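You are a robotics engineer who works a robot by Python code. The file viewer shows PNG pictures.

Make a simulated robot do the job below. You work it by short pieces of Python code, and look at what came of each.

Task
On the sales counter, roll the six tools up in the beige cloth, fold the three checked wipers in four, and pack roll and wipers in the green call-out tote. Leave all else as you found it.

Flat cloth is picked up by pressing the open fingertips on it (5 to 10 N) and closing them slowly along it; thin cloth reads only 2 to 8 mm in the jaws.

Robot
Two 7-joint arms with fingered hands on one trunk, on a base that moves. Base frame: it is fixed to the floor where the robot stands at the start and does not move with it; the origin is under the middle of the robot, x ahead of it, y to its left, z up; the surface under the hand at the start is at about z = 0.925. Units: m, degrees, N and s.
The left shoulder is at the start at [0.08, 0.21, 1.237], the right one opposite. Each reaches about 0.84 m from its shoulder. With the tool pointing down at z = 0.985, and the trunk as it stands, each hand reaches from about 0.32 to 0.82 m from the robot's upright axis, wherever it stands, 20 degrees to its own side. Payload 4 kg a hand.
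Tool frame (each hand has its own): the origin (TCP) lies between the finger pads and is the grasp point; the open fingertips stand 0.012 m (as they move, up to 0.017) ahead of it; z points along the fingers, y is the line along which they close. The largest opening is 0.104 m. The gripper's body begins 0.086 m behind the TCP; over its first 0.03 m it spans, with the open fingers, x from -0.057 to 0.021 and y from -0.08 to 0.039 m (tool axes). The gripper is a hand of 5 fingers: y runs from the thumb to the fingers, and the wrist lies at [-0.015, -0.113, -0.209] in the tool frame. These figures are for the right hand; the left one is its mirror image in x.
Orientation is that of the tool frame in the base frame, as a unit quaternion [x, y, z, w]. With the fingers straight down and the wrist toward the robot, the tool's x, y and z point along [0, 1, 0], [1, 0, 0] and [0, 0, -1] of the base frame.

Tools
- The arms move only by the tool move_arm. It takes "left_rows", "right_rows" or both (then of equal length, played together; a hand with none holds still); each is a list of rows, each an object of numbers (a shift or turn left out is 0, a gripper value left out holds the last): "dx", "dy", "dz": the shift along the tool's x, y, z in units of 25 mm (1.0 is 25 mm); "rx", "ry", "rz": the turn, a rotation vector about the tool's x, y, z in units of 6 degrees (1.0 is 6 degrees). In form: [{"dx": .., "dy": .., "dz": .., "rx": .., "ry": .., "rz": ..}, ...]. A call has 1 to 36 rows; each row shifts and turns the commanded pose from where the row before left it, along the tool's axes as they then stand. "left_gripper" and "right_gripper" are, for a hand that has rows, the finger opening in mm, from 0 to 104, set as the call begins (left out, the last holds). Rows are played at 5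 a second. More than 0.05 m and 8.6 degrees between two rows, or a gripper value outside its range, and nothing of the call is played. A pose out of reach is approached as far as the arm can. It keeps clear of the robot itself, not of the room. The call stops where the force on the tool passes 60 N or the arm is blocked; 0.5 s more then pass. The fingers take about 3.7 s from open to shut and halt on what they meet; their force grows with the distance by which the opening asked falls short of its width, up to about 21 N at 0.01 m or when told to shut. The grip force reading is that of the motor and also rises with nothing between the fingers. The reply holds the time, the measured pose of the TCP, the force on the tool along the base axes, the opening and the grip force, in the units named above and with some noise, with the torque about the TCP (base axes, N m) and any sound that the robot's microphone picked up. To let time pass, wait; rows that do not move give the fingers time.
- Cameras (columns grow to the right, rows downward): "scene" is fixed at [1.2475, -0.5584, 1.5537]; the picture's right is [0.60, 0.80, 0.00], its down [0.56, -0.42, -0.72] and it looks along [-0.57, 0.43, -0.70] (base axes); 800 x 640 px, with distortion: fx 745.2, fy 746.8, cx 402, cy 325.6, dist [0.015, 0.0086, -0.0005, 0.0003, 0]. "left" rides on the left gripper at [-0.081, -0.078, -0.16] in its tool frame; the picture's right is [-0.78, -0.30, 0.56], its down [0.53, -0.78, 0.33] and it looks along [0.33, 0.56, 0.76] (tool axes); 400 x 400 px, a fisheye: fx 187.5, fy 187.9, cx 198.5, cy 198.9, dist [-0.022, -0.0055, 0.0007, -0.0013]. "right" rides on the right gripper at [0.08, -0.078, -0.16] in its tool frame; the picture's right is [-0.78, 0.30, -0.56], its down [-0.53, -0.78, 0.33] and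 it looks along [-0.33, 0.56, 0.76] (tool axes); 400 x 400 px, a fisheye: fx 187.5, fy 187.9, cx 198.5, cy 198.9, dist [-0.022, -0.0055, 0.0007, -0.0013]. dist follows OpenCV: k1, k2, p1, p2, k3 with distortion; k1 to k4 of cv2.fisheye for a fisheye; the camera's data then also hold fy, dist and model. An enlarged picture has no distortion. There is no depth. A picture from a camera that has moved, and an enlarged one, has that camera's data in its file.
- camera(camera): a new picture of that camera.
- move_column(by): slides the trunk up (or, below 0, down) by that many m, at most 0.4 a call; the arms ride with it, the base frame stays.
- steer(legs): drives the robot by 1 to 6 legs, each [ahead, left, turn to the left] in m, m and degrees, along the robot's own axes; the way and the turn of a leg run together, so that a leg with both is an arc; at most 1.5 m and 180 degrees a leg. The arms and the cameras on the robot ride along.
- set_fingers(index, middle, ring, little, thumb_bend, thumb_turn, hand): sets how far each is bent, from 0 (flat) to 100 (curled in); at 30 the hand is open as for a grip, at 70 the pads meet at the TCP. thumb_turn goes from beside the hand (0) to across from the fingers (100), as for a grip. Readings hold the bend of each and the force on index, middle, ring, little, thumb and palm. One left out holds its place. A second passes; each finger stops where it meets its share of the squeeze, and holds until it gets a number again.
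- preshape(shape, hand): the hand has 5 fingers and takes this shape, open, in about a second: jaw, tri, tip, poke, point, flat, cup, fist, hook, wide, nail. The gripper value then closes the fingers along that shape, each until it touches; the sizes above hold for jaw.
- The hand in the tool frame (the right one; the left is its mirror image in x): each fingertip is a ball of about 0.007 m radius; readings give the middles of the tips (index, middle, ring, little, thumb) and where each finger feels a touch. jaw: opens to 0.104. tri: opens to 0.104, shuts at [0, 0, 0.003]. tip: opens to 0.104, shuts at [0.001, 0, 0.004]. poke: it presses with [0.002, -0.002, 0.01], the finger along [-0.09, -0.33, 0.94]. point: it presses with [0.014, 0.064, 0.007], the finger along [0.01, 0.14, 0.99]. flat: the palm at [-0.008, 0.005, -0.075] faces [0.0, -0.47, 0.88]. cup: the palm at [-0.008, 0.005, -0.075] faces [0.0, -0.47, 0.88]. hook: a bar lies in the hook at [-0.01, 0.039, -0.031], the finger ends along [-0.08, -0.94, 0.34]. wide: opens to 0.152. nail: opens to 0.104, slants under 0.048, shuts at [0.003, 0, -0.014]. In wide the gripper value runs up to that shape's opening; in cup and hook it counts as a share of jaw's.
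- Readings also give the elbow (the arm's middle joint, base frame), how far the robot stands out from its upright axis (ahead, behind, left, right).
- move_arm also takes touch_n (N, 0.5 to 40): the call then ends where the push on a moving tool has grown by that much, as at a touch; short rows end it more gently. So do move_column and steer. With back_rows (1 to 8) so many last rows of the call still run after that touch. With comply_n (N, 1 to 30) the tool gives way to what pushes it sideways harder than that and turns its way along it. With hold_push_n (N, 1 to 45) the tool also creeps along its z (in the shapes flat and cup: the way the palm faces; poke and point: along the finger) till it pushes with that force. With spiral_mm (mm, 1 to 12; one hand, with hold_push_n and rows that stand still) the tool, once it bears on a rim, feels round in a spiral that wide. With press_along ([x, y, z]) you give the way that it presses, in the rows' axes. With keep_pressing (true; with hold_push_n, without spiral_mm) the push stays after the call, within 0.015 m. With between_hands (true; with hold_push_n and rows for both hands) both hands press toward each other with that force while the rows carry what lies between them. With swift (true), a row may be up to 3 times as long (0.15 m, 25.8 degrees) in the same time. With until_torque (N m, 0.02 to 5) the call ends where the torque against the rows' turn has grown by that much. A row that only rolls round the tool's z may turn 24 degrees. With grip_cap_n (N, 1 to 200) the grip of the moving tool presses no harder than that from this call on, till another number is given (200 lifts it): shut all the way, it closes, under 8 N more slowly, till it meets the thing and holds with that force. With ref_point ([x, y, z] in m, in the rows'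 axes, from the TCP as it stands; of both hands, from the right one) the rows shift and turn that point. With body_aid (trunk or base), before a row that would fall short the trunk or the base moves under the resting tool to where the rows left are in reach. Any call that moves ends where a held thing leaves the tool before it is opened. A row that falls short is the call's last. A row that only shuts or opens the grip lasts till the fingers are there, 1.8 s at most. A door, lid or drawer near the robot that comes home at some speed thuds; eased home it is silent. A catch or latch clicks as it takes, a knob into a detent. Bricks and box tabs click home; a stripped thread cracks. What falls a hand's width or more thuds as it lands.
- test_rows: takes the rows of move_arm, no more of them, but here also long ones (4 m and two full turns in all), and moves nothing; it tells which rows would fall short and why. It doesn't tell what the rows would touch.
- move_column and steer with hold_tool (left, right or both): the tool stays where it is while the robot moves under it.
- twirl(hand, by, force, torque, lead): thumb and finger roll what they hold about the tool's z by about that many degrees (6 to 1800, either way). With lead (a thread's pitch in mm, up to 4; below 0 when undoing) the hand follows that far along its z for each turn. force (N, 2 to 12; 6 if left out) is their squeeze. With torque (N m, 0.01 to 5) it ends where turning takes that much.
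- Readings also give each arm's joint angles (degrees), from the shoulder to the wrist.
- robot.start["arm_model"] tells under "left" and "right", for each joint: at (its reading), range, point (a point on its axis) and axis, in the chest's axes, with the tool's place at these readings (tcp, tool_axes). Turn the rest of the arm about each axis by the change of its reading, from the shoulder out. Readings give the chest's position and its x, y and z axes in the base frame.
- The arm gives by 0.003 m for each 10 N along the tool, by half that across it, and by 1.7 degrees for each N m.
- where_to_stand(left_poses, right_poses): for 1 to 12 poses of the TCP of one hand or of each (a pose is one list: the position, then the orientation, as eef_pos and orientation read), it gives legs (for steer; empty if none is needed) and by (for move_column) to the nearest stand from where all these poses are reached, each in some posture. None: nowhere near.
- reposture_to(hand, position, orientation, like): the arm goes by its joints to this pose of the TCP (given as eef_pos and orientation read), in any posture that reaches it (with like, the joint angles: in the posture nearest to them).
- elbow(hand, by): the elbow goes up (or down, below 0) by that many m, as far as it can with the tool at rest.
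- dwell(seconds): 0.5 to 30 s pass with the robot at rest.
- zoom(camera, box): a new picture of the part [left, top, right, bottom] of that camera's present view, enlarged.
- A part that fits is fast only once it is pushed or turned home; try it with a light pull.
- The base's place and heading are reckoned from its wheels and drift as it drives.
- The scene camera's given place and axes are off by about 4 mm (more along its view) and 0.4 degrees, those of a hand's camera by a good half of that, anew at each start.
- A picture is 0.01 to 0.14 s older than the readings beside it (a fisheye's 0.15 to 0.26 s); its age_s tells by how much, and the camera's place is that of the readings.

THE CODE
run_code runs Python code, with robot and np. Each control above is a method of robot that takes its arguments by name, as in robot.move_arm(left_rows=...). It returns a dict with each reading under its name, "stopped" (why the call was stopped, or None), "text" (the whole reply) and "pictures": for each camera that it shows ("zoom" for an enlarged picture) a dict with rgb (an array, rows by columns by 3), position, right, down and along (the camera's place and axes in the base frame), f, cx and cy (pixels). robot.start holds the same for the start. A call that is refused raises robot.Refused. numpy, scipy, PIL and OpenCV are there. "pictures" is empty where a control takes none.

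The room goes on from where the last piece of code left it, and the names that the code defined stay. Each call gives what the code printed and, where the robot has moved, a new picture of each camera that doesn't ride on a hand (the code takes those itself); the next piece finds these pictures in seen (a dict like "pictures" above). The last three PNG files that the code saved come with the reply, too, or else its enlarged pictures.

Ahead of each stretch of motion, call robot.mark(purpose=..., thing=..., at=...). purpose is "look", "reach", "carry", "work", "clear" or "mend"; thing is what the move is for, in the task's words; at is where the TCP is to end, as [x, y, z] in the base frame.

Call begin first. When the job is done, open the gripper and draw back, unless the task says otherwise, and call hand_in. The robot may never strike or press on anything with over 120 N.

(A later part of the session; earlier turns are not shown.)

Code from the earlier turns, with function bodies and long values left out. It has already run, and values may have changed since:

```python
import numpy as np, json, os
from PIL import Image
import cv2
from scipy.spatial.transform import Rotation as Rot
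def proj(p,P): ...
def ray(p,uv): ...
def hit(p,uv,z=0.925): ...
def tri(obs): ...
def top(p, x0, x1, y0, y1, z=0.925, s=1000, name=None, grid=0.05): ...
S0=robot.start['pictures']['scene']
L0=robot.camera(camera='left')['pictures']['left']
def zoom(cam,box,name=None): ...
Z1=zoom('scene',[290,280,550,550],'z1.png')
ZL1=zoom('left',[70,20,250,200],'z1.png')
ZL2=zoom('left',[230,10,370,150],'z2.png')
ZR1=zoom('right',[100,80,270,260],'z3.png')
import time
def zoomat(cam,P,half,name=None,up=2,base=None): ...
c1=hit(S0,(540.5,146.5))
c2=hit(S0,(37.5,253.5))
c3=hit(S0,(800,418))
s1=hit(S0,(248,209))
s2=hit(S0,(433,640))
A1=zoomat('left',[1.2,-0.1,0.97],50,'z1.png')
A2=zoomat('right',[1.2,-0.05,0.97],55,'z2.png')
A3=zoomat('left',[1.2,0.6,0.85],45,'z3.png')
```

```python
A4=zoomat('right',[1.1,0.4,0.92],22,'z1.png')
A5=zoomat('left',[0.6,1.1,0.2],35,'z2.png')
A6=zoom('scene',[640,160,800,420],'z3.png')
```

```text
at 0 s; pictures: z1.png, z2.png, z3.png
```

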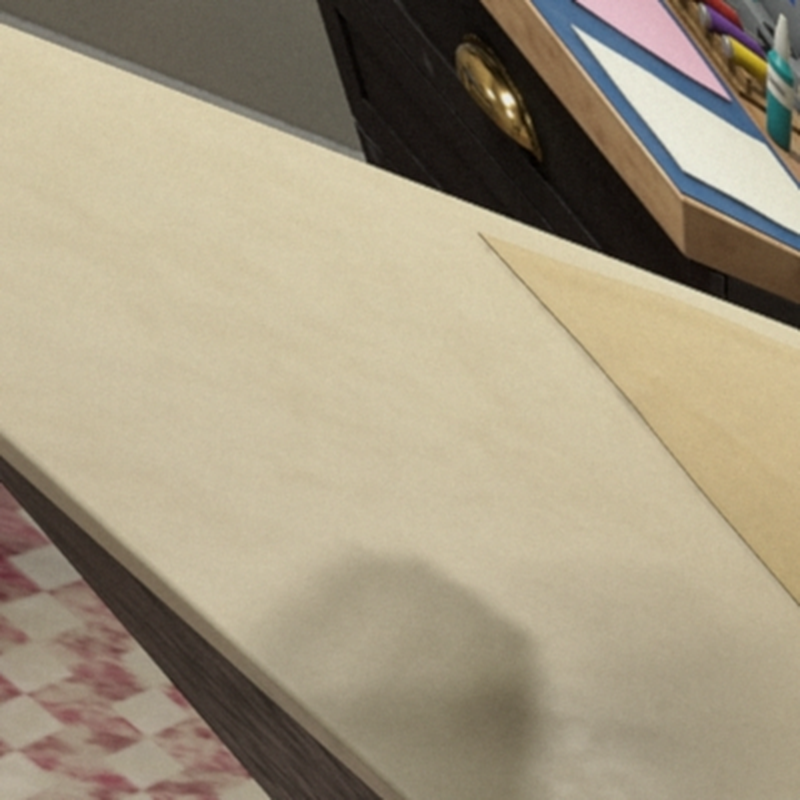

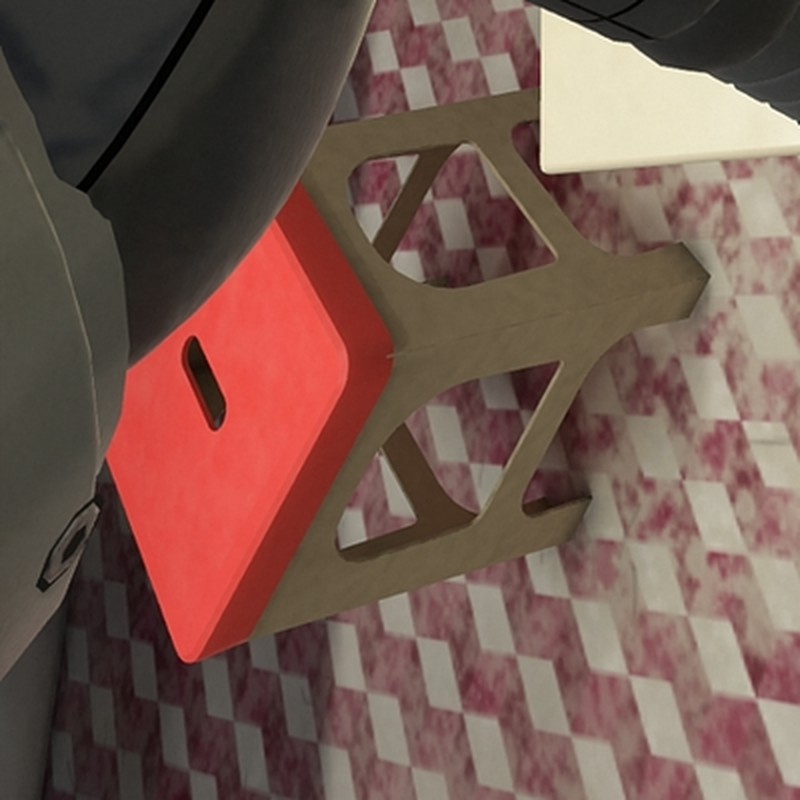

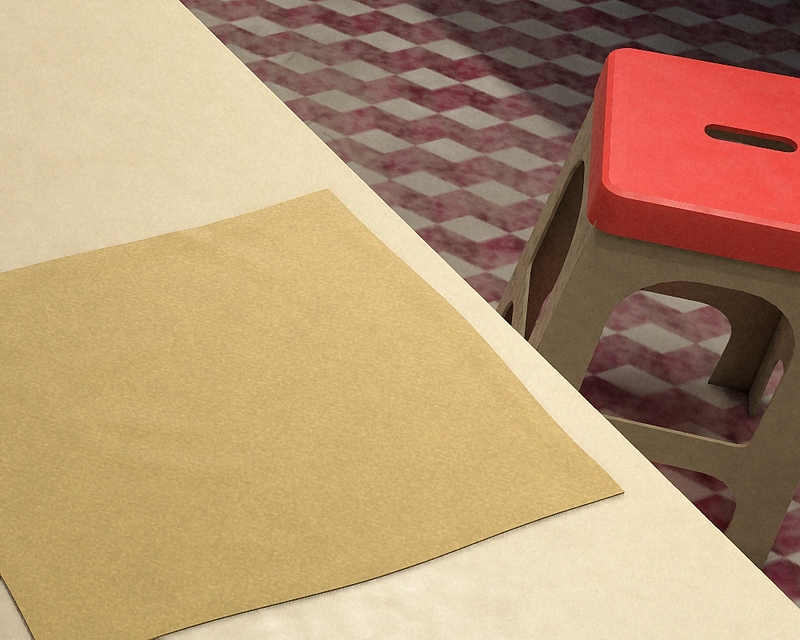

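```python
ANG=np.radians(-15.6)
UA=np.array([np.cos(ANG),np.sin(ANG),0]); UB=np.array([-np.sin(ANG),np.cos(ANG),0]); UZ=np.array([0,0,1.])
RC=np.stack([UA,UB,UZ],1)
def C(P): return np.round(np.asarray(P)@RC,4)
def W(a,b,z): return RC@np.array([a,b,z])
X,e=tri([(A3,(643,279)),(A4,(683,195))]); print('cab corner',C(X),e); zc=X[2]
X,e=tri([(A3,(512,338)),(A4,(572,27))]); print('cab paper',C(X),e)
print('cab far corner',C(hit(A3,(277,532),zc)),'side',C(hit(A3,(672,0),zc)))
print('stool feet',C(hit(A5,(710,277),0)),C(hit(A5,(682,243),0)),C(hit(A5,(690,317),0)),C(hit(A5,(592,497),0)))
X,e=tri([(A5,(345,372)),(A6,(605,192))]); print('stool top',C(X),e)
X,e=tri([(A5,(540,172)),(S0,(540.5,146.5))]); print('counter corner',C(X),e)
for n,c in zip('c1 c2 c3 s1 s2'.split(),[c1,c2,c3,s1,s2]): print(n,C(c))
X,e=tri([(A4,(479,234)),(A6,(328,189))]); print('cloth corner',C(X),e)
X,e=tri([(A1,(634,632)),(Z1,(600,361))]); print('cloth corner',C(X),e)
X,e=tri([(A1,(593,398)),(S0,(572,525))]); print('tote rim',C(X),e); zt=X[2]
for uv in [(593,398),(540,309),(274,574),(269,686)]: print(C(hit(A1,uv,zt)))
for uv in [(619,500),(320,743),(632,205)]: print(C(hit(A1,uv,0.925)))
print('body foot',C(hit(A2,(262,450),0)))
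for uv in [(416,287),(506,431),(736,360),(617,238)]: print('cloth',C(hit(S0,uv)))
```

```text
cab corner [1.0743 0.7305 0.8432] [0.0018102706814678135, 0.0018102706814676604]
cab paper [1.1059 0.9097 0.8463] [0.0006111087195371876, 0.0006111087195373615]
cab far corner [1.0694 1.3232 0.8432] side [1.4146 0.7418 0.8432]
stool feet [0.2847 1.0594 0.    ] [0.3171 1.0969 0.    ] [0.2477 1.089  0.    ] [0.0825 1.2326 0.    ]
stool top [0.2794 1.0891 0.4379] [0.010081903758350188, 0.010081903758350204]
counter corner [0.4337 0.4049 0.9198] [0.004443438784722153, 0.004443438784722144]
c1 [0.4458 0.3939 0.925 ]
c2 [ 0.4402 -0.3683  0.925 ]
c3 [1.0362 0.3796 0.925 ]
s1 [ 0.4421 -0.0828  0.925 ]
s2 [ 1.1116 -0.0796  0.925 ]
cloth corner [0.6879 0.3808 0.9247] [0.004665962379506739, 0.004665962379506852]
cloth corner [0.9366 0.0821 0.9228] [0.004152185462446739, 0.004152185462446794]
tote rim [1.0915 0.0569 0.9931] [0.0019345222205083238, 0.0019345222205080276]
[1.0936 0.0586 0.9931]
[1.3099 0.0618 0.9931]
[1.3183 0.3884 0.9931]
[1.0975 0.3859 0.9931]
[1.0997 0.0602 0.925 ]
[1.0923 0.3822 0.925 ]
[ 1.5871 -0.0632  0.925 ]
body foot [ 0.4596 -0.0607  0.    ]
cloth [0.6887 0.0782 0.925 ]
cloth [0.9372 0.0793 0.925 ]
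cloth [0.9423 0.373  0.925 ]
cloth [0.6958 0.3742 0.925 ]
at 0 s; pictures: none, as the robot has not moved
```

```python
from scipy.optimize import least_squares
AM=robot.start['arm_model']
def fk(side,q):
    m=AM[side]; R=np.eye(3); t=np.zeros(3); pts=[]
    for i in range(7):
        ax=np.array(m['axis'][i]); p=np.array(m['point'][i]); pts.append(R@p+t)
        Ri=Rot.from_rotvec(ax/np.linalg.norm(ax)*np.radians(q[i]-m['at'][i])).as_matrix()
        t=R@(p-Ri@p)+t; R=R@Ri
    return R@np.array(m['tcp'])+t, R@np.array(m['tool_axes']).T, pts
def ik(side,p,Rm,q0,w=0.0):
    m=AM[side]; lo=np.array(m['range'])[:,0]+1; hi=np.array(m['range'])[:,1]-1
    def f(q):
        a,b,_=fk(side,q)
        return np.r_[(a-p)*1000,Rot.from_matrix(b@Rm.T).as_rotvec()*200,(q-q0)*0.01]
    s=least_squares(f,np.clip(q0,lo+.1,hi-.1),bounds=(lo,hi),max_nfev=60)
    return s.x,np.linalg.norm(s.fun[:6])
RD=np.array([[0,1,0],[1,0,0],[0,0,-1.]]).T
def ori_r(yaw=0,pitch=0,roll=0):
    # robot axes; yaw of tool y to the left, pitch>0: fingers point forward (along y), roll>0: fingers point to the left
    return Rot.from_euler('z',yaw,degrees=True).as_matrix()@Rot.from_euler('y',-pitch,degrees=True).as_matrix()@Rot.from_euler('x',roll,degrees=True).as_matrix()@RD
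a0,b0=0.77,0.69
for dz in [0,0.08,0.15]:
    print('trunk',dz)
    for side,(a,b,z),o in [('right',(0.72,-0.01,0.955),(90,0,0)),('right',(0.72,-0.01,0.955),(90,0,-15)),('right',(0.86,-0.01,0.955),(90,0,-15)),('left',(1.0,-0.01,0.955),(-90,0,0)),('left',(1.0,-0.01,0.955),(-90,0,15)),
        ('right',(0.815,0.18,0.94),(0,0,0)),('right',(0.715,0.35,0.935),(0,0,0)),('left',(0.915,0.35,0.935),(0,0,0)),('right',(0.715,0.1,0.935),(0,0,0)),('right',(0.715,0.1,0.96),(0,-25,0)),('right',(0.715,0.2,0.96),(0,-40,0)),('right',(0.715,0.25,0.96),(0,50,0)),('right',(0.6,-0.11,0.935),(0,0,0)),('right',(0.6,-0.11,0.935),(0,15,0)),('left',(1.2,0.2,0.95),(0,0,0))]:
        p=np.array([b0-b,a-a0,z-1.237-dz]); q0=np.array([20,20,-30,80,30,-70,0.])*(1 if side=='right' else np.array([-1,1,-1,1,-1,1,1]))
        q,e=ik(side,p,ori_r(*o),q0); el=fk(side,q)[2][3]
        print(side,(a,b,z),o,'err %.1f'%e,np.round(q),'elbow z %.2f'%(el[2]+1.237+dz))
```

```text
trunk 0
right (0.72, -0.01, 0.955) (90, 0, 0) err 28.9 [ -4.  82.  -9.   3.  47. -77. -91.] elbow z 1.17
right (0.72, -0.01, 0.955) (90, 0, -15) err 0.0 [ -2.  75. -17.  15.  53. -74. -94.] elbow z 1.14
right (0.86, -0.01, 0.955) (90, 0, -15) err 12.1 [-17.  81. -12.   3.  47. -60. -88.] elbow z 1.17
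left (1.0, -0.01, 0.955) (-90, 0, 0) err 36.4 [  11.   83.   52.    3.  -15.  -85. -105.] elbow z 1.19
left (1.0, -0.01, 0.955) (-90, 0, 15) err 2.6 [  12.   82.   48.    3.   -8.  -81. -114.] elbow z 1.18
right (0.815, 0.18, 0.94) (0, 0, 0) err 0.0 [-11.  39. -38.  87.  -3. -93.  47.] elbow z 1.00
right (0.715, 0.35, 0.935) (0, 0, 0) err 0.0 [   3.    1.  -47.  129.  -24. -100.   33.] elbow z 0.94
left (0.915, 0.35, 0.935) (0, 0, 0) err 0.0 [-31.  -9.  11. 137. -10. -93.  17.] elbow z 0.94
right (0.715, 0.1, 0.935) (0, 0, 0) err 0.0 [  2.  41. -34.  80.   4. -83.  31.] elbow z 1.00
right (0.715, 0.1, 0.96) (0, -25, 0) err 0.0 [ -2.  62. -31.  53.  23. -98.  27.] elbow z 1.08
right (0.715, 0.2, 0.96) (0, -40, 0) err 0.0 [   4.   58.  -41.   66.   39. -114.   37.] elbow z 1.07
right (0.715, 0.25, 0.96) (0, 50, 0) err 0.0 [-14. -19. -24. 113. -86. -38.  77.] elbow z 0.96
right (0.6, -0.11, 0.935) (0, 0, 0) err 13.3 [ -1.  79. -30.   3.  27. -43.   5.] elbow z 1.17
right (0.6, -0.11, 0.935) (0, 15, 0) err 0.0 [  4.  65. -30.  27.  16. -38.  14.] elbow z 1.10
left (1.2, 0.2, 0.95) (0, 0, 0) err 0.0 [ 11.  38.  38.  92.   4. -97. -47.] elbow z 0.99
trunk 0.08
right (0.72, -0.01, 0.955) (90, 0, 0) err 38.5 [ -4.  74.  -8.   3.  46. -69. -95.] elbow z 1.22
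right (0.72, -0.01, 0.955) (90, 0, -15) err 4.5 [  -4.   73.  -11.    3.   51.  -64. -105.] elbow z 1.21
right (0.86, -0.01, 0.955) (90, 0, -15) err 23.2 [-18.  73. -10.   3.  48. -52. -94.] elbow z 1.21
left (1.0, -0.01, 0.955) (-90, 0, 0) err 45.5 [  10.   75.   53.    3.  -16.  -78. -109.] elbow z 1.23
left (1.0, -0.01, 0.955) (-90, 0, 15) err 12.7 [  11.   74.   50.    3.   -9.  -73. -120.] elbow z 1.22
right (0.815, 0.18, 0.94) (0, 0, 0) err 0.0 [-10.  32. -40.  80.  -8. -81.  50.] elbow z 1.05
right (0.715, 0.35, 0.935) (0, 0, 0) err 0.0 [  6. -15. -42. 120. -29. -76.  31.] elbow z 1.03
left (0.915, 0.35, 0.935) (0, 0, 0) err 0.0 [-27. -21.   6. 127. -12. -71.  22.] elbow z 1.04
right (0.715, 0.1, 0.935) (0, 0, 0) err 0.0 [  2.  35. -35.  74.  -0. -71.  33.] elbow z 1.06
right (0.715, 0.1, 0.96) (0, -25, 0) err 0.0 [ -3.  56. -32.  48.  21. -88.  26.] elbow z 1.13
right (0.715, 0.2, 0.96) (0, -40, 0) err 0.0 [  -1.   48.  -32.   61.   26. -106.   29.] elbow z 1.11
right (0.715, 0.25, 0.96) (0, 50, 0) err 0.0 [ 35. -35. -43.  98.  12.  18. -34.] elbow z 1.08
right (0.6, -0.11, 0.935) (0, 0, 0) err 27.4 [ -2.  71. -29.   3.  25. -33.   6.] elbow z 1.21
right (0.6, -0.11, 0.935) (0, 15, 0) err 0.0 [ -1.  67. -33.   5.  23. -20.  11.] elbow z 1.19
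left (1.2, 0.2, 0.95) (0, 0, 0) err 0.0 [  4.  32.  49.  86.   5. -85. -53.] elbow z 1.06
trunk 0.15
right (0.72, -0.01, 0.955) (90, 0, 0) err 52.6 [  -5.   68.   -5.    3.   45.  -61. -100.] elbow z 1.26
right (0.72, -0.01, 0.955) (90, 0, -15) err 20.0 [  -5.   67.   -8.    3.   51.  -55. -110.] elbow z 1.25
right (0.86, -0.01, 0.955) (90, 0, -15) err 39.7 [-18.  67.  -5.   3.  47. -44. -99.] elbow z 1.25
left (1.0, -0.01, 0.955) (-90, 0, 0) err 58.8 [  10.   69.   56.    3.  -18.  -70. -113.] elbow z 1.27
left (1.0, -0.01, 0.955) (-90, 0, 15) err 27.4 [  11.   68.   53.    3.  -10.  -65. -125.] elbow z 1.26
right (0.815, 0.18, 0.94) (0, 0, 0) err 0.0 [-11.  28. -41.  71. -11. -69.  53.] elbow z 1.12
right (0.715, 0.35, 0.935) (0, 0, 0) err 0.0 [  9. -20. -39. 109. -31. -60.  32.] elbow z 1.11
left (0.915, 0.35, 0.935) (0, 0, 0) err 0.0 [-25. -25.   4. 115. -14. -56.  26.] elbow z 1.12
right (0.715, 0.1, 0.935) (0, 0, 0) err 0.0 [  1.  31. -35.  64.  -3. -59.  35.] elbow z 1.12
right (0.715, 0.1, 0.96) (0, -25, 0) err 0.0 [ -4.  53. -33.  40.  21. -77.  25.] elbow z 1.19
right (0.715, 0.2, 0.96) (0, -40, 0) err 0.0 [ -1.  44. -33.  53.  24. -95.  28.] elbow z 1.16
right (0.715, 0.25, 0.96) (0, 50, 0) err 0.0 [ 31. -27. -41.  83.  16.  29. -32.] elbow z 1.13
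right (0.6, -0.11, 0.935) (0, 0, 0) err 47.7 [ -2.  65. -28.   3.  22. -24.   8.] elbow z 1.24
right (0.6, -0.11, 0.935) (0, 15, 0) err 25.1 [ -2.  61. -35.   3.  16. -10.  19.] elbow z 1.23
left (1.2, 0.2, 0.95) (0, 0, 0) err 0.0 [  9.  25.  42.  78.  13. -72. -53.] elbow z 1.11
at 0 s; pictures: none, as the robot has not moved
```

```python
robot.mark(purpose='reach',thing='the six tools',at=[float(x) for x in W(0.83,0.15,1.067)])
t0=time.time()
r=robot.steer(legs=[[-0.144,0.952,-105.4]])
print(r['text']); print(time.time()-t0)
LAST=r
L1=robot.camera(camera='left')['pictures']['left']; R1=robot.camera(camera='right')['pictures']['right']
Image.fromarray(np.hstack([L1['rgb'],R1['rgb']])).resize((1600,800),Image.LANCZOS).save('lr.png')
```

```text
time_s: 5.5
left_eef_pos: [0.5141, 0.0621, 1.0676]
left_orientation: [0.991, -0.137, 0.001, -0.001]
left_contact_force: [-0.6, 1.2, 0.0]
left_moment: [-0.18, 0.0, 0.13]
left_opening: 0.1036
left_gripper_force: 0.0
left_shape: jaw
left_bend: [30.0, 30.0, 30.0, 30.0, 30.0, 97.0]
left_finger forces: [0.0, 0.1, 0.1, 0.0, 0.1, 0.0]
left_fingertips: [[-0.0059, 0.0586, 0.0032], [0.0106, 0.0599, 0.0043], [0.0281, 0.0608, -0.0006], [0.0431, 0.0563, -0.0187], [0.0003, -0.0587, 0.0024]]
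left_joint angles: [-50.2, 56.5, 40.5, 97.2, -40.7, -98.0, -10.1]
left_elbow: [0.552, 0.375, 1.059]
right_eef_pos: [0.1513, 0.3205, 1.0367]
right_orientation: [0.991, -0.136, 0.001, -0.002]
right_contact_force: [-1.8, 0.8, 0.7]
right_moment: [0.07, -0.22, 0.12]
right_opening: 0.1036
right_gripper_force: 0.0
right_shape: jaw
right_bend: [30.0, 30.0, 30.0, 30.0, 30.0, 97.0]
right_finger forces: [0.2, 0.1, 0.0, 0.1, 0.1, 0.0]
right_fingertips: [[0.0055, 0.0578, 0.003], [-0.0105, 0.0591, 0.0035], [-0.028, 0.0595, 0.0006], [-0.0437, 0.0572, -0.0188], [0.0007, -0.0585, 0.0019]]
right_joint angles: [60.6, 32.9, -23.7, 123.6, 37.8, -115.3, -8.4]
right_elbow: [0.228, 0.548, 0.975]
trunk travel left (down, up): [-0.612, 0.228]
robot x, y, heading: [0.5977, 0.5934, -105.7]
stands out: [0.61, 0.27, 0.3, 0.42]
chest position: [0.5954, 0.5937, 1.237]
chest axes: [[-0.2708, -0.9626, -0.002], [0.9626, -0.2708, 0.001], [-0.0015, -0.0017, 1.0]]
cut short: leg 1
1.7526848316192627
at 5 s; pictures: scene, lr.png
```

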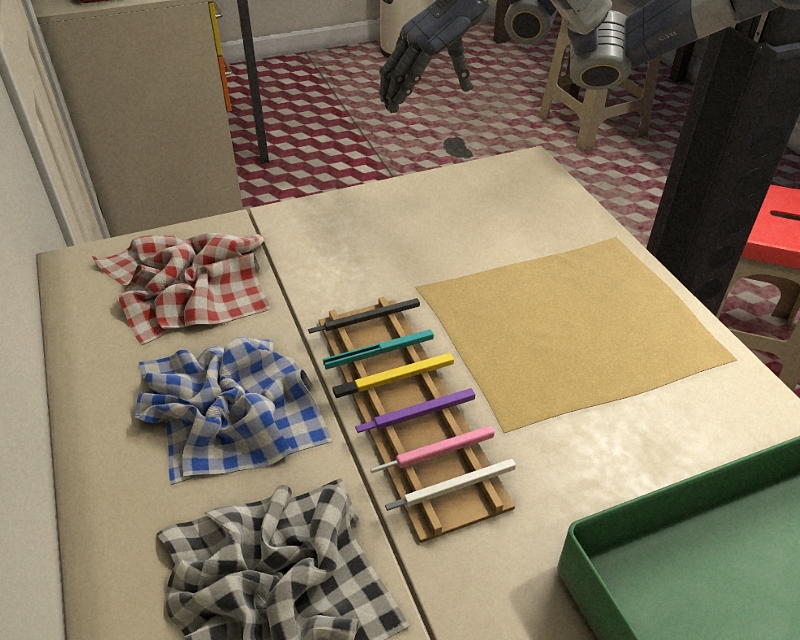

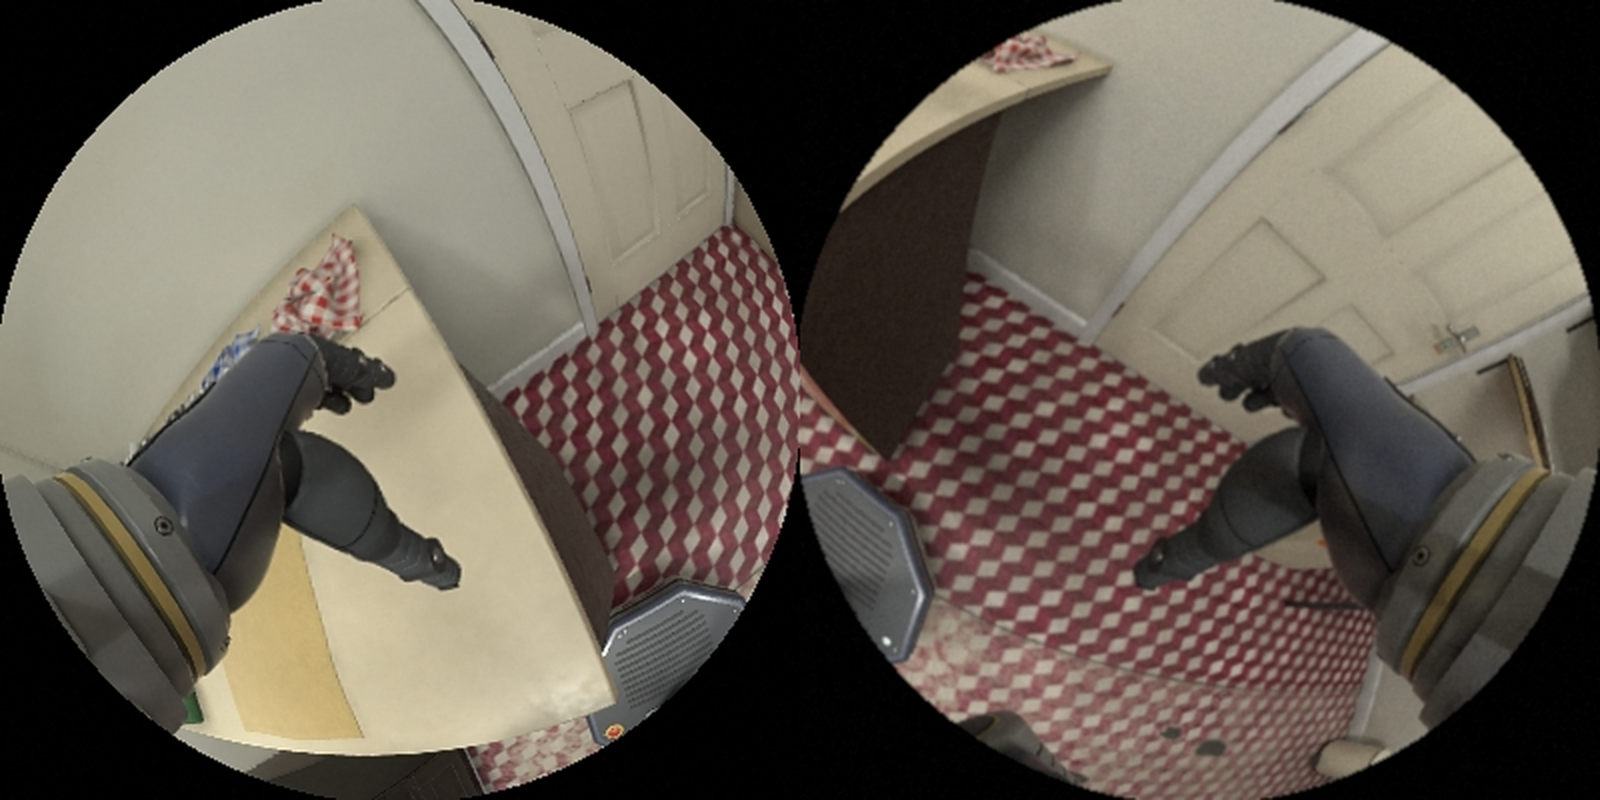

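```python
print(r['stopped'])
S1=seen['scene']
Image.fromarray(np.hstack([S0['rgb'][150:420,640:],S1['rgb'][150:420,640:]])).resize((960,810),Image.LANCZOS).save('z1.png')
B1=zoomat('right',W(0.47,0.4,0.05),30,'z2.png')
B2=zoomat('left',W(0.45,0.42,0.6),40,'z3.png')
print(C([0.5977,0.5934,0]))
print(C(hit(L1,(615/2,704/2))),C(hit(L1,(355/2,205/2))),C(hit(L1,(363/2,737/2))))
```

```text
None
[0.4161 0.7323 0.    ]
[0.4516 0.4138 0.925 ] [ 0.4714 -0.3435  0.925 ] [0.7063 0.3943 0.925 ]
at 5 s; pictures: z1.png, z2.png, z3.png
```

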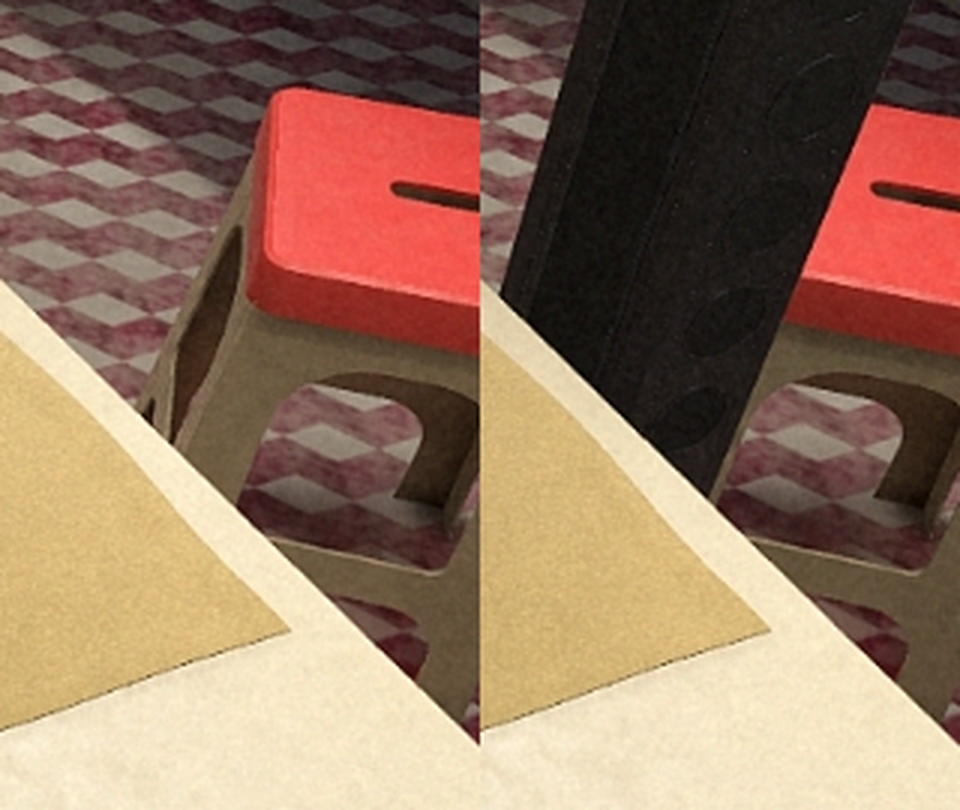

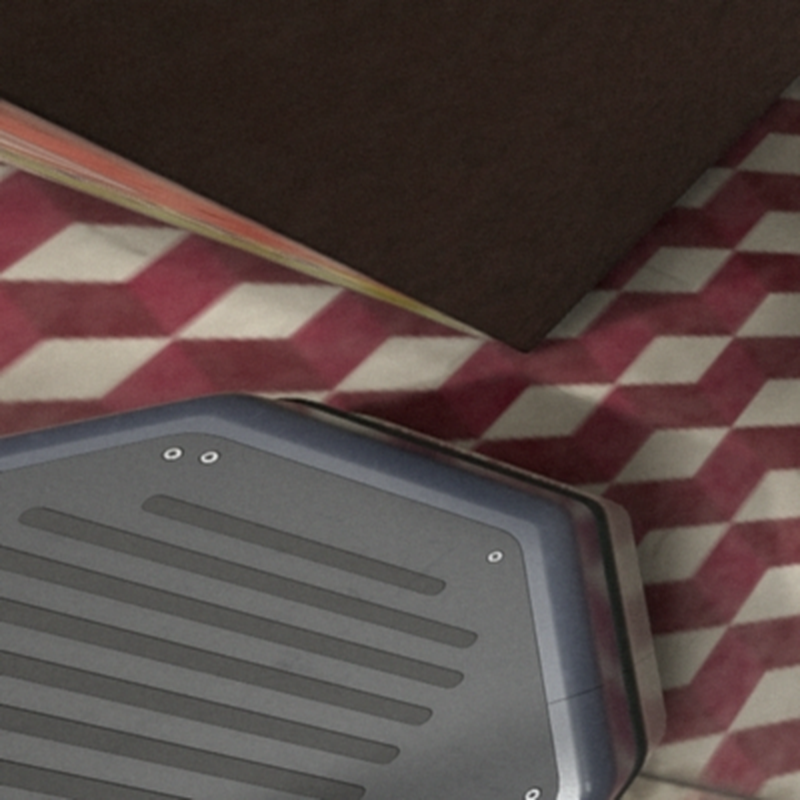

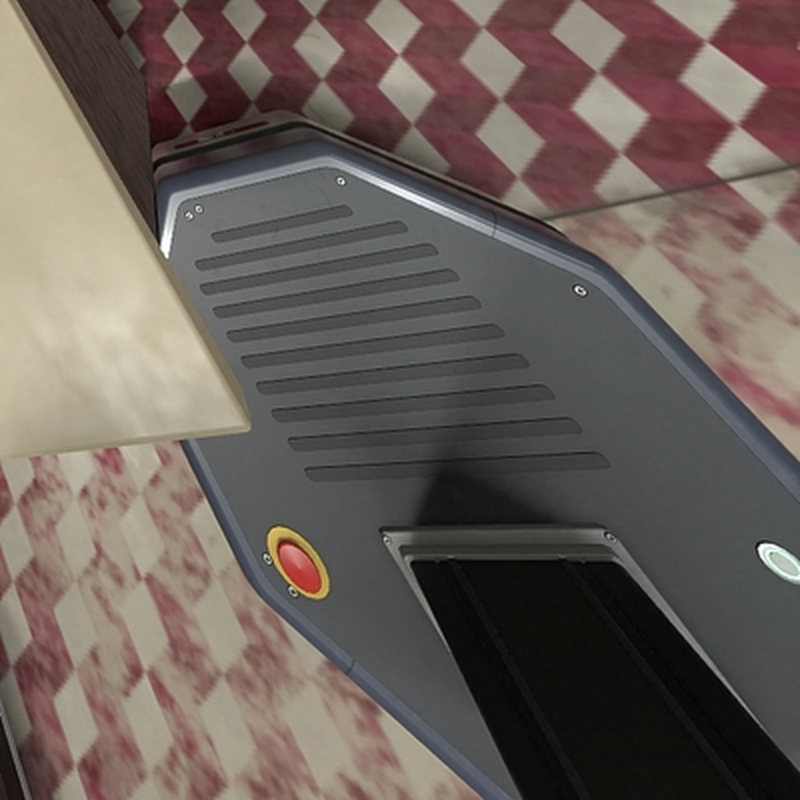

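```python
def rob(P,r=None):
    x,y,h=(r or LAST)['robot x, y, heading']; h=np.radians(h); P=np.asarray(P)
    d=P[:2]-[x,y]; return np.round([d@[np.cos(h),np.sin(h)],d@[-np.sin(h),np.cos(h)],P[2]],4)
print('body corner',rob(hit(B1,(527,351),0)))
for o in [((495,556),(341,181)),((209,457),(199,210)),((532,795),(580,290))]:
    X,e=tri([(B1,o[0]),(B2,o[1])]); print(rob(X),e)
X,e=tri([(B1,(622,505)),(B2,(290,112))]); print('bumper',rob(X),e)
print('top corner',rob(hit(B2,(250,429))),rob(hit(B2,(0,455))),rob(hit(B2,(0,0))))
print('far',rob(hit(L1,(355/2,205/2))))
B3=zoomat('right',W(0.47,0.41,0.7),30,'z2.png')
B4=zoomat('left',W(0.85,0.42,0.9),40,'z3.png')
```

```text
body corner [0.3323 0.0676 0.    ]
[ 0.2077 -0.0886  0.2669] [0.0034587439933577895, 0.0034587439933577583]
[0.2113 0.0727 0.2693] [0.003246109665178195, 0.0032461096651780793]
[ 0.0928 -0.2036  0.2653] [0.004013840081243395, 0.004013840081243414]
bumper [ 0.2508 -0.1032  0.1001] [0.0036125862089478626, 0.003612586208947914]
top corner [0.3199 0.0358 0.925 ] [0.318  0.1375 0.925 ] [0.479  0.0434 0.925 ]
far [1.0757 0.0572 0.925 ]
at 5 s; pictures: z2.png, z3.png
```

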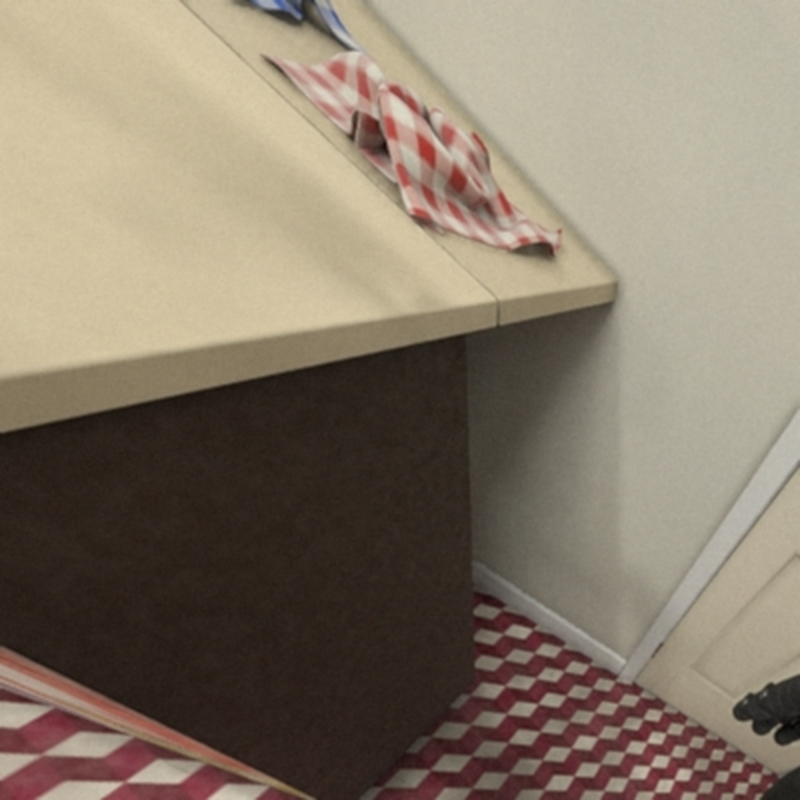

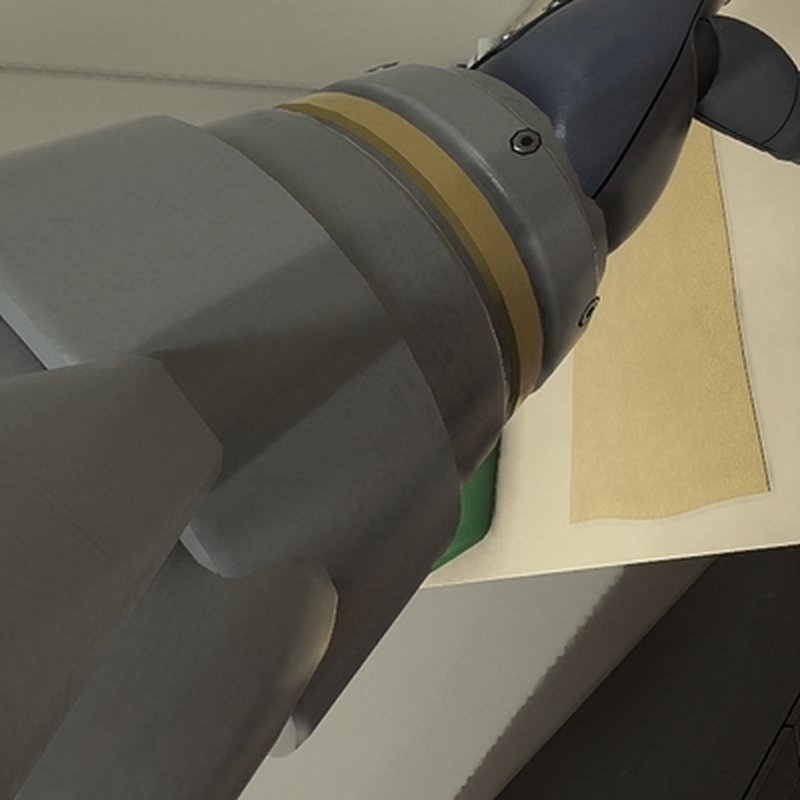

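```python
print([rob(hit(B4,uv)) for uv in [(420,588),(800,545),(570,523),(769,491)]])
robot.mark(purpose='reach',thing='the six tools',at=[float(x) for x in W(0.86,0.16,1.067)])
r=robot.steer(legs=[[0.03,0.37,1.4]]); LAST=r
print(r['text'])
def handpics(name='lr.png'):
    global PL,PR
    PL=robot.camera(camera='left')['pictures']['left']; PR=robot.camera(camera='right')['pictures']['right']
    if name: Image.fromarray(np.hstack([PL['rgb'],PR['rgb']])).resize((1600,800),Image.LANCZOS).save(name)
handpics()
```

```text
[array([0.2974, 0.8374, 0.925 ]), array([0.3124, 0.2701, 0.925 ]), array([0.3322, 0.5395, 0.925 ]), array([0.3366, 0.2901, 0.925 ])]
time_s: 8.4
left_eef_pos: [0.8737, -0.0658, 1.0674]
left_orientation: [0.991, -0.132, 0.001, -0.001]
left_contact_force: [-1.0, 1.5, -0.7]
left_moment: [-0.24, -0.05, 0.17]
left_opening: 0.1036
left_gripper_force: 0.0
left_shape: jaw
left_bend: [30.0, 30.0, 30.0, 30.0, 30.0, 97.0]
left_finger forces: [0.0, 0.0, 0.1, 0.1, 0.0, 0.0]
left_fingertips: [[-0.0059, 0.0586, 0.0032], [0.0106, 0.0599, 0.0043], [0.0281, 0.0608, -0.0006], [0.0431, 0.0563, -0.0187], [0.0003, -0.0587, 0.0024]]
left_joint angles: [-50.2, 56.5, 40.5, 97.2, -40.7, -98.0, -10.1]
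left_elbow: [0.909, 0.248, 1.059]
right_eef_pos: [0.5084, 0.1895, 1.0365]
right_orientation: [0.991, -0.131, 0.001, -0.002]
right_contact_force: [0.0, 0.5, 0.0]
right_moment: [0.12, 0.01, 0.03]
right_opening: 0.1036
right_gripper_force: 0.0
right_shape: jaw
right_bend: [30.0, 30.0, 30.0, 30.0, 30.0, 97.0]
right_finger forces: [0.0, 0.0, 0.1, 0.0, 0.0, 0.0]
right_fingertips: [[0.0055, 0.0578, 0.003], [-0.0105, 0.0591, 0.0035], [-0.028, 0.0595, 0.0006], [-0.0437, 0.0572, -0.0188], [0.0007, -0.0585, 0.0019]]
right_joint angles: [60.6, 32.9, -23.7, 123.5, 37.8, -115.3, -8.5]
right_elbow: [0.584, 0.418, 0.975]
trunk travel left (down, up): [-0.612, 0.228]
robot x, y, heading: [0.9541, 0.4684, -105.1]
stands out: [0.61, 0.27, 0.3, 0.42]
chest position: [0.9503, 0.4666, 1.237]
chest axes: [[-0.2622, -0.965, -0.0022], [0.965, -0.2622, 0.0011], [-0.0016, -0.0018, 1.0]]
at 8 s; pictures: scene, lr.png
```

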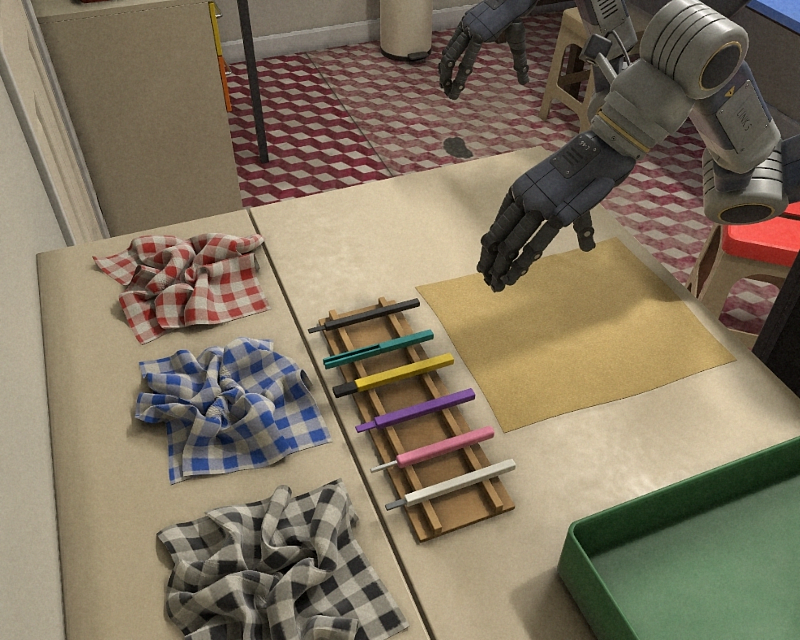

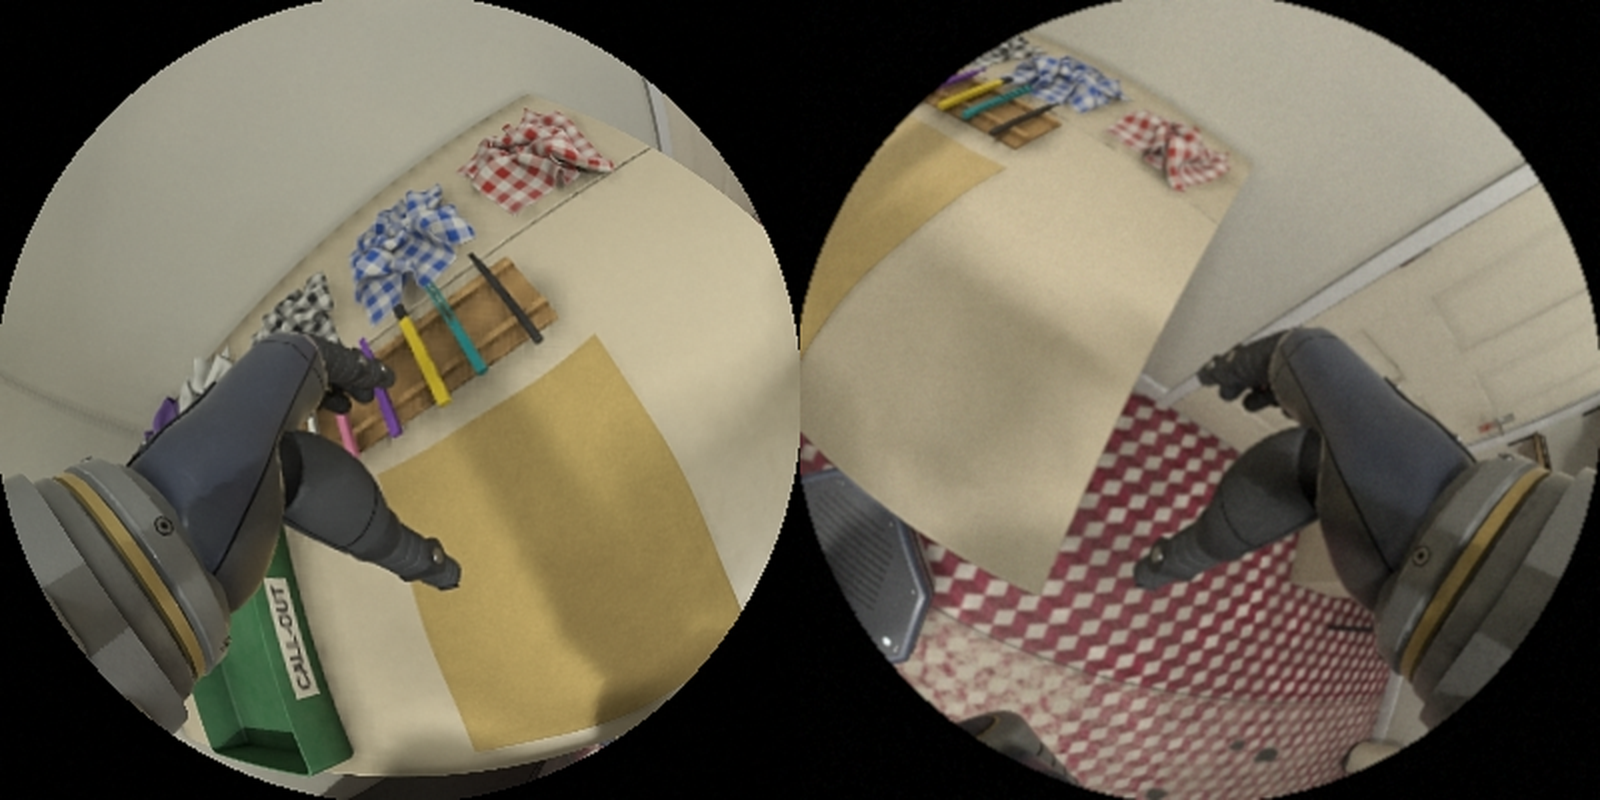

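```python
def T2(x,y,h):
    T=np.eye(4); T[:3,:3]=Rot.from_euler('z',h,degrees=True).as_matrix(); T[:2,3]=[x,y]; return T
TWO=np.linalg.inv(T2(*LAST['robot x, y, heading']))   # odometry -> work frame
TWS=TWO@T2(0,0,0)                                       # scene camera's frame -> work frame (refined below)
TWS=T2(0,0,1.0)@TWS; TWS[:2,3]+=[-0.018,0.008]
DC={'left':np.zeros(6),'right':np.zeros(6)}
def xf(p,T):
    q=dict(p); q['position']=T[:3,:3]@p['position']+T[:3,3]
    M=T[:3,:3]@np.stack([p['right'],p['down'],p['along']],1); U,_,Vt=np.linalg.svd(M); M=U@Vt
    q['right'],q['down'],q['along']=M.T; return q
def dcam(p,d):
    q=dict(p); M=np.stack([p['right'],p['down'],p['along']],1)
    q['position']=p['position']+M@d[:3]; M=M@Rot.from_rotvec(d[3:]).as_matrix()
    q['right'],q['down'],q['along']=M.T; return q
def wcam(cam,p):
    return xf(p,TWS) if cam=='scene' else dcam(xf(p,TWO),DC[cam])
def pic(cam): return wcam(cam,robot.camera(camera=cam)['pictures'][cam])
def zm(cam,P,rad,name=None,base=None):
    # enlargement about work-frame point P, of about rad metres
    p=base if base is not None else pic(cam)
    P=np.asarray(P,float); u,v=proj(p,P); H,Wd=p['rgb'].shape[:2]
    half=rad/np.linalg.norm(P-p['position'])*p['f']
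    hy=half; hx=half*Wd/H
    box=[int(max(0,u-hx)),int(max(0,v-hy)),int(min(Wd,u+hx+1)),int(min(H,v+hy+1))]
    z=wcam(cam,robot.zoom(camera=cam,box=box)['pictures']['zoom'])
    if cam!='scene':
        up=2
        z['rgb']=np.array(Image.fromarray(z['rgb']).resize((z['rgb'].shape[1]*up,z['rgb'].shape[0]*up),Image.LANCZOS))
        z['f']=z['f']*up; z['cx']=(z['cx']+.5)*up-.5; z['cy']=(z['cy']+.5)*up-.5
    if name: Image.fromarray(z['rgb']).save(name)
    return z
def wS(P): return (TWS@np.r_[P,1])[:3]
SC=pic('scene'); LC=pic('left'); RCm=pic('right')
feat={'c_fr':wS(hit(S0,(416,287))),'c_fl':wS(hit(S0,(506,431))),'c_nl':wS(hit(S0,(736,360))),'c_nr':wS(hit(S0,(617,238))),'k_nr':wS(c1),'seam':wS(s1)}
ZZ={}; rows=[]
for cam,b in [('scene',SC),('left',LC),('right',RCm)]:
    row=[]
    for n,P in feat.items():
        try:
            u,v=proj(b,P)
            if not(0<u<b['rgb'].shape[1] and 0<v<b['rgb'].shape[0]): raise ValueError
            z=zm(cam,P,0.05,base=b); ZZ[cam,n]=z
            row.append(top(z,P[0]-.03,P[0]+.03,P[1]-.03,P[1]+.03,s=4000,grid=0))
        except Exception as e:
            row.append(np.zeros((240,240,3),np.uint8))
    rows.append(np.hstack(row))
Image.fromarray(np.vstack(rows)).save('m.png')
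print(feat)
```

```text
{'c_fr': array([ 0.61239834, -0.09076019,  0.925     ]), 'c_fl': array([0.60917814, 0.15766043, 0.925     ]), 'c_nl': array([0.31544752, 0.16026352, 0.925     ]), 'c_nr': array([ 0.31636049, -0.08628761,  0.925     ]), 'k_nr': array([ 0.29883737, -0.33648684,  0.925     ]), 'seam': array([ 0.77556244, -0.3359421 ,  0.925     ])}
at 8 s; pictures: m.png
```

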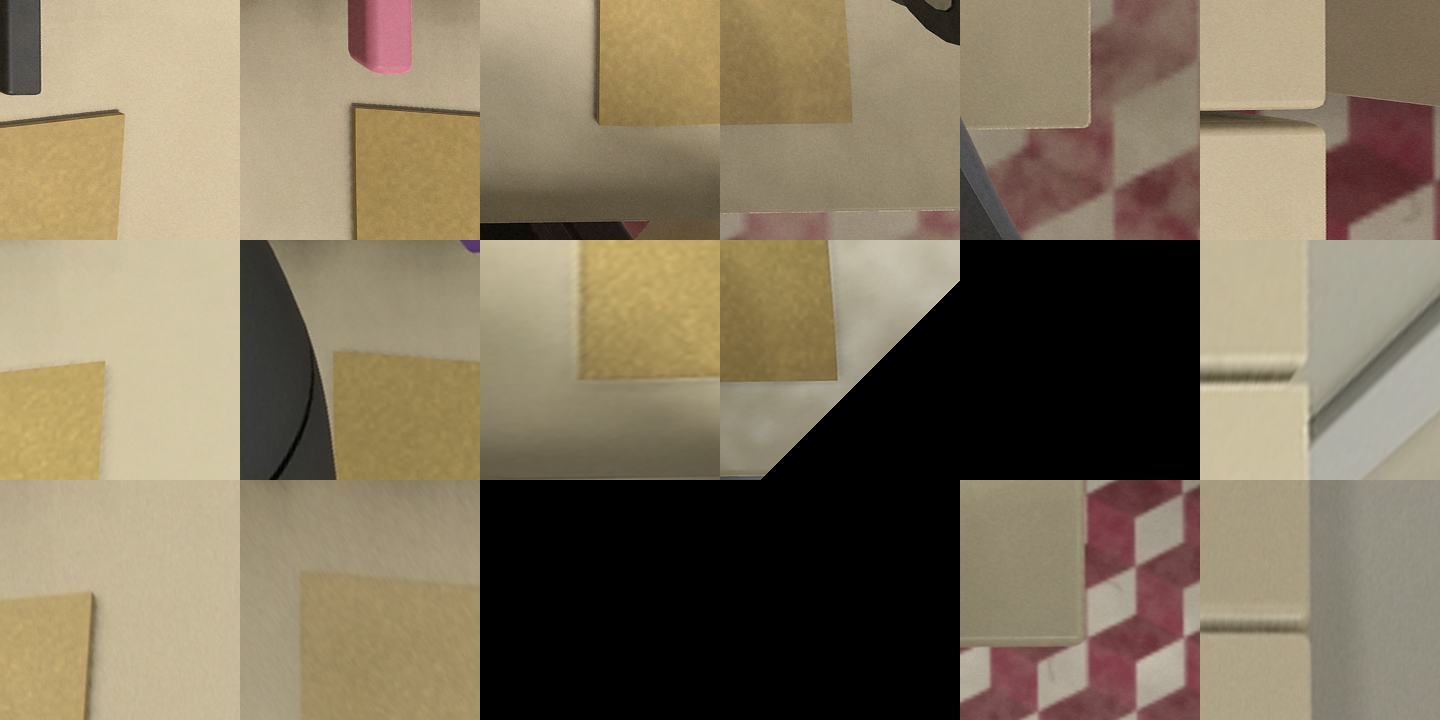

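```python
picks={('scene','c_fr'):(124,114),('scene','c_fl'):(117,108),('scene','c_nl'):(119,124),('scene','c_nr'):(132,122),('scene','k_nr'):(130,128),('scene','seam'):(126,116),
('left','c_fr'):(105,121),('left','c_fl'):(94,111),('left','c_nl'):(100,139),('left','c_nr'):(117,140),('left','seam'):(108,138),
('right','c_fr'):(92,113),('right','c_fl'):(61,93),('right','k_nr'):(122,160),('right','seam'):(110,146)}
OBS=[]
for (cam,n),(c,rw) in picks.items():
    P=feat[n]+np.array([(120-rw)/4000,(120-c)/4000,0]); z=ZZ[cam,n]
    OBS.append((cam,n,{k:v for k,v in z.items() if k!='rgb'},proj(z,P)))
names=list(feat)
def ba(extra=()):
    def unpack(x):
        T=T2(x[0],x[1],x[2]); return T,{'scene':x[3:9],'left':x[9:15],'right':x[15:21]},x[21],x[22:].reshape(-1,2)
    def f(x):
        T,d,zt,F=unpack(x); res=[]
        for cam,n,z,uv in OBS:
            q=dcam(z,d[cam]); q=xf(q,T) if cam=='scene' else q
            P=np.r_[F[names.index(n)],zt+(0.0015 if n[0]=='c' else 0)]
            res+=list(np.cross(P-q['position'],ray(q,uv))/0.0005)
        for z,uv,P in extra:
            q=xf(dcam(z,d['scene']),T); res+=list(np.cross(P-q['position'],ray(q,uv))/0.001)
        res+=list(d['scene']/np.r_[.003,.003,.005,[np.radians(.3)]*3])
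        for c in ('left','right'): res+=list(d[c]/np.r_[.002,.002,.003,[np.radians(.2)]*3])
        res.append((zt-0.925)/0.004)
        return np.array(res)
    x0=np.r_[np.zeros(21),0.925,np.array([feat[n][:2] for n in names]).ravel()]
    s=least_squares(f,x0,x_scale='jac'); print('cost',s.cost); return unpack(s.x)
T,d,zt,F=ba(); print(np.round(T[:2,3],4),np.degrees(np.arctan2(T[1,0],T[0,0])),{k:np.round(v,4) for k,v in d.items()},zt,np.round(F,4))
def pose(side,r=None):
    r=r or LAST; return (TWO@np.r_[r[side+'_eef_pos'],1])[:3], TWO[:3,:3]@Rot.from_quat(r[side+'_orientation']).as_matrix()
def tips(side,r=None):
    r=r or LAST; p,Rm=pose(side,r); return np.array([p+Rm@np.array(t) for t in r[side+'_fingertips']])
FZ={}
for side in ('left','right'):
    tp=tips(side); z=zm('scene',tp[[0,1,4]].mean(0),0.07); FZ[side]=z
    q=xf(dcam(z,d['scene']),T); im=z['rgb'].copy()
    for t in tp:
        u,v=proj(q,t); cv2.circle(im,(int(u),int(v)),int(0.007*q['f']/((t-q['position'])@q['along'])),(0,255,0),1); print(side,np.round([u,v]))
    Image.fromarray(im).save(side+'.png')
```

```text
cost 4.5496019636289216
[0.0018 0.008 ] -0.25896793109260396 {'scene': array([-0.    ,  0.0004,  0.0011,  0.0033,  0.0036, -0.0038]), 'left': array([-0.0004, -0.0001, -0.0007,  0.0013,  0.0013, -0.0001]), 'right': array([-0.0001,  0.0002,  0.0006,  0.0004,  0.0064, -0.0038])} 0.9250103464278798 [[ 0.6116 -0.0875]
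 [ 0.611   0.1629]
 [ 0.3114  0.1646]
 [ 0.3116 -0.0857]
 [ 0.2896 -0.339 ]
 [ 0.7724 -0.3353]]
left [210. 333.]
left [238. 384.]
left [272. 418.]
left [333. 390.]
left [696. 227.]
right [218. 370.]
right [181. 339.]
right [146. 291.]
right [130. 169.]
right [708. 262.]
at 8 s; pictures: left.png, right.png
```

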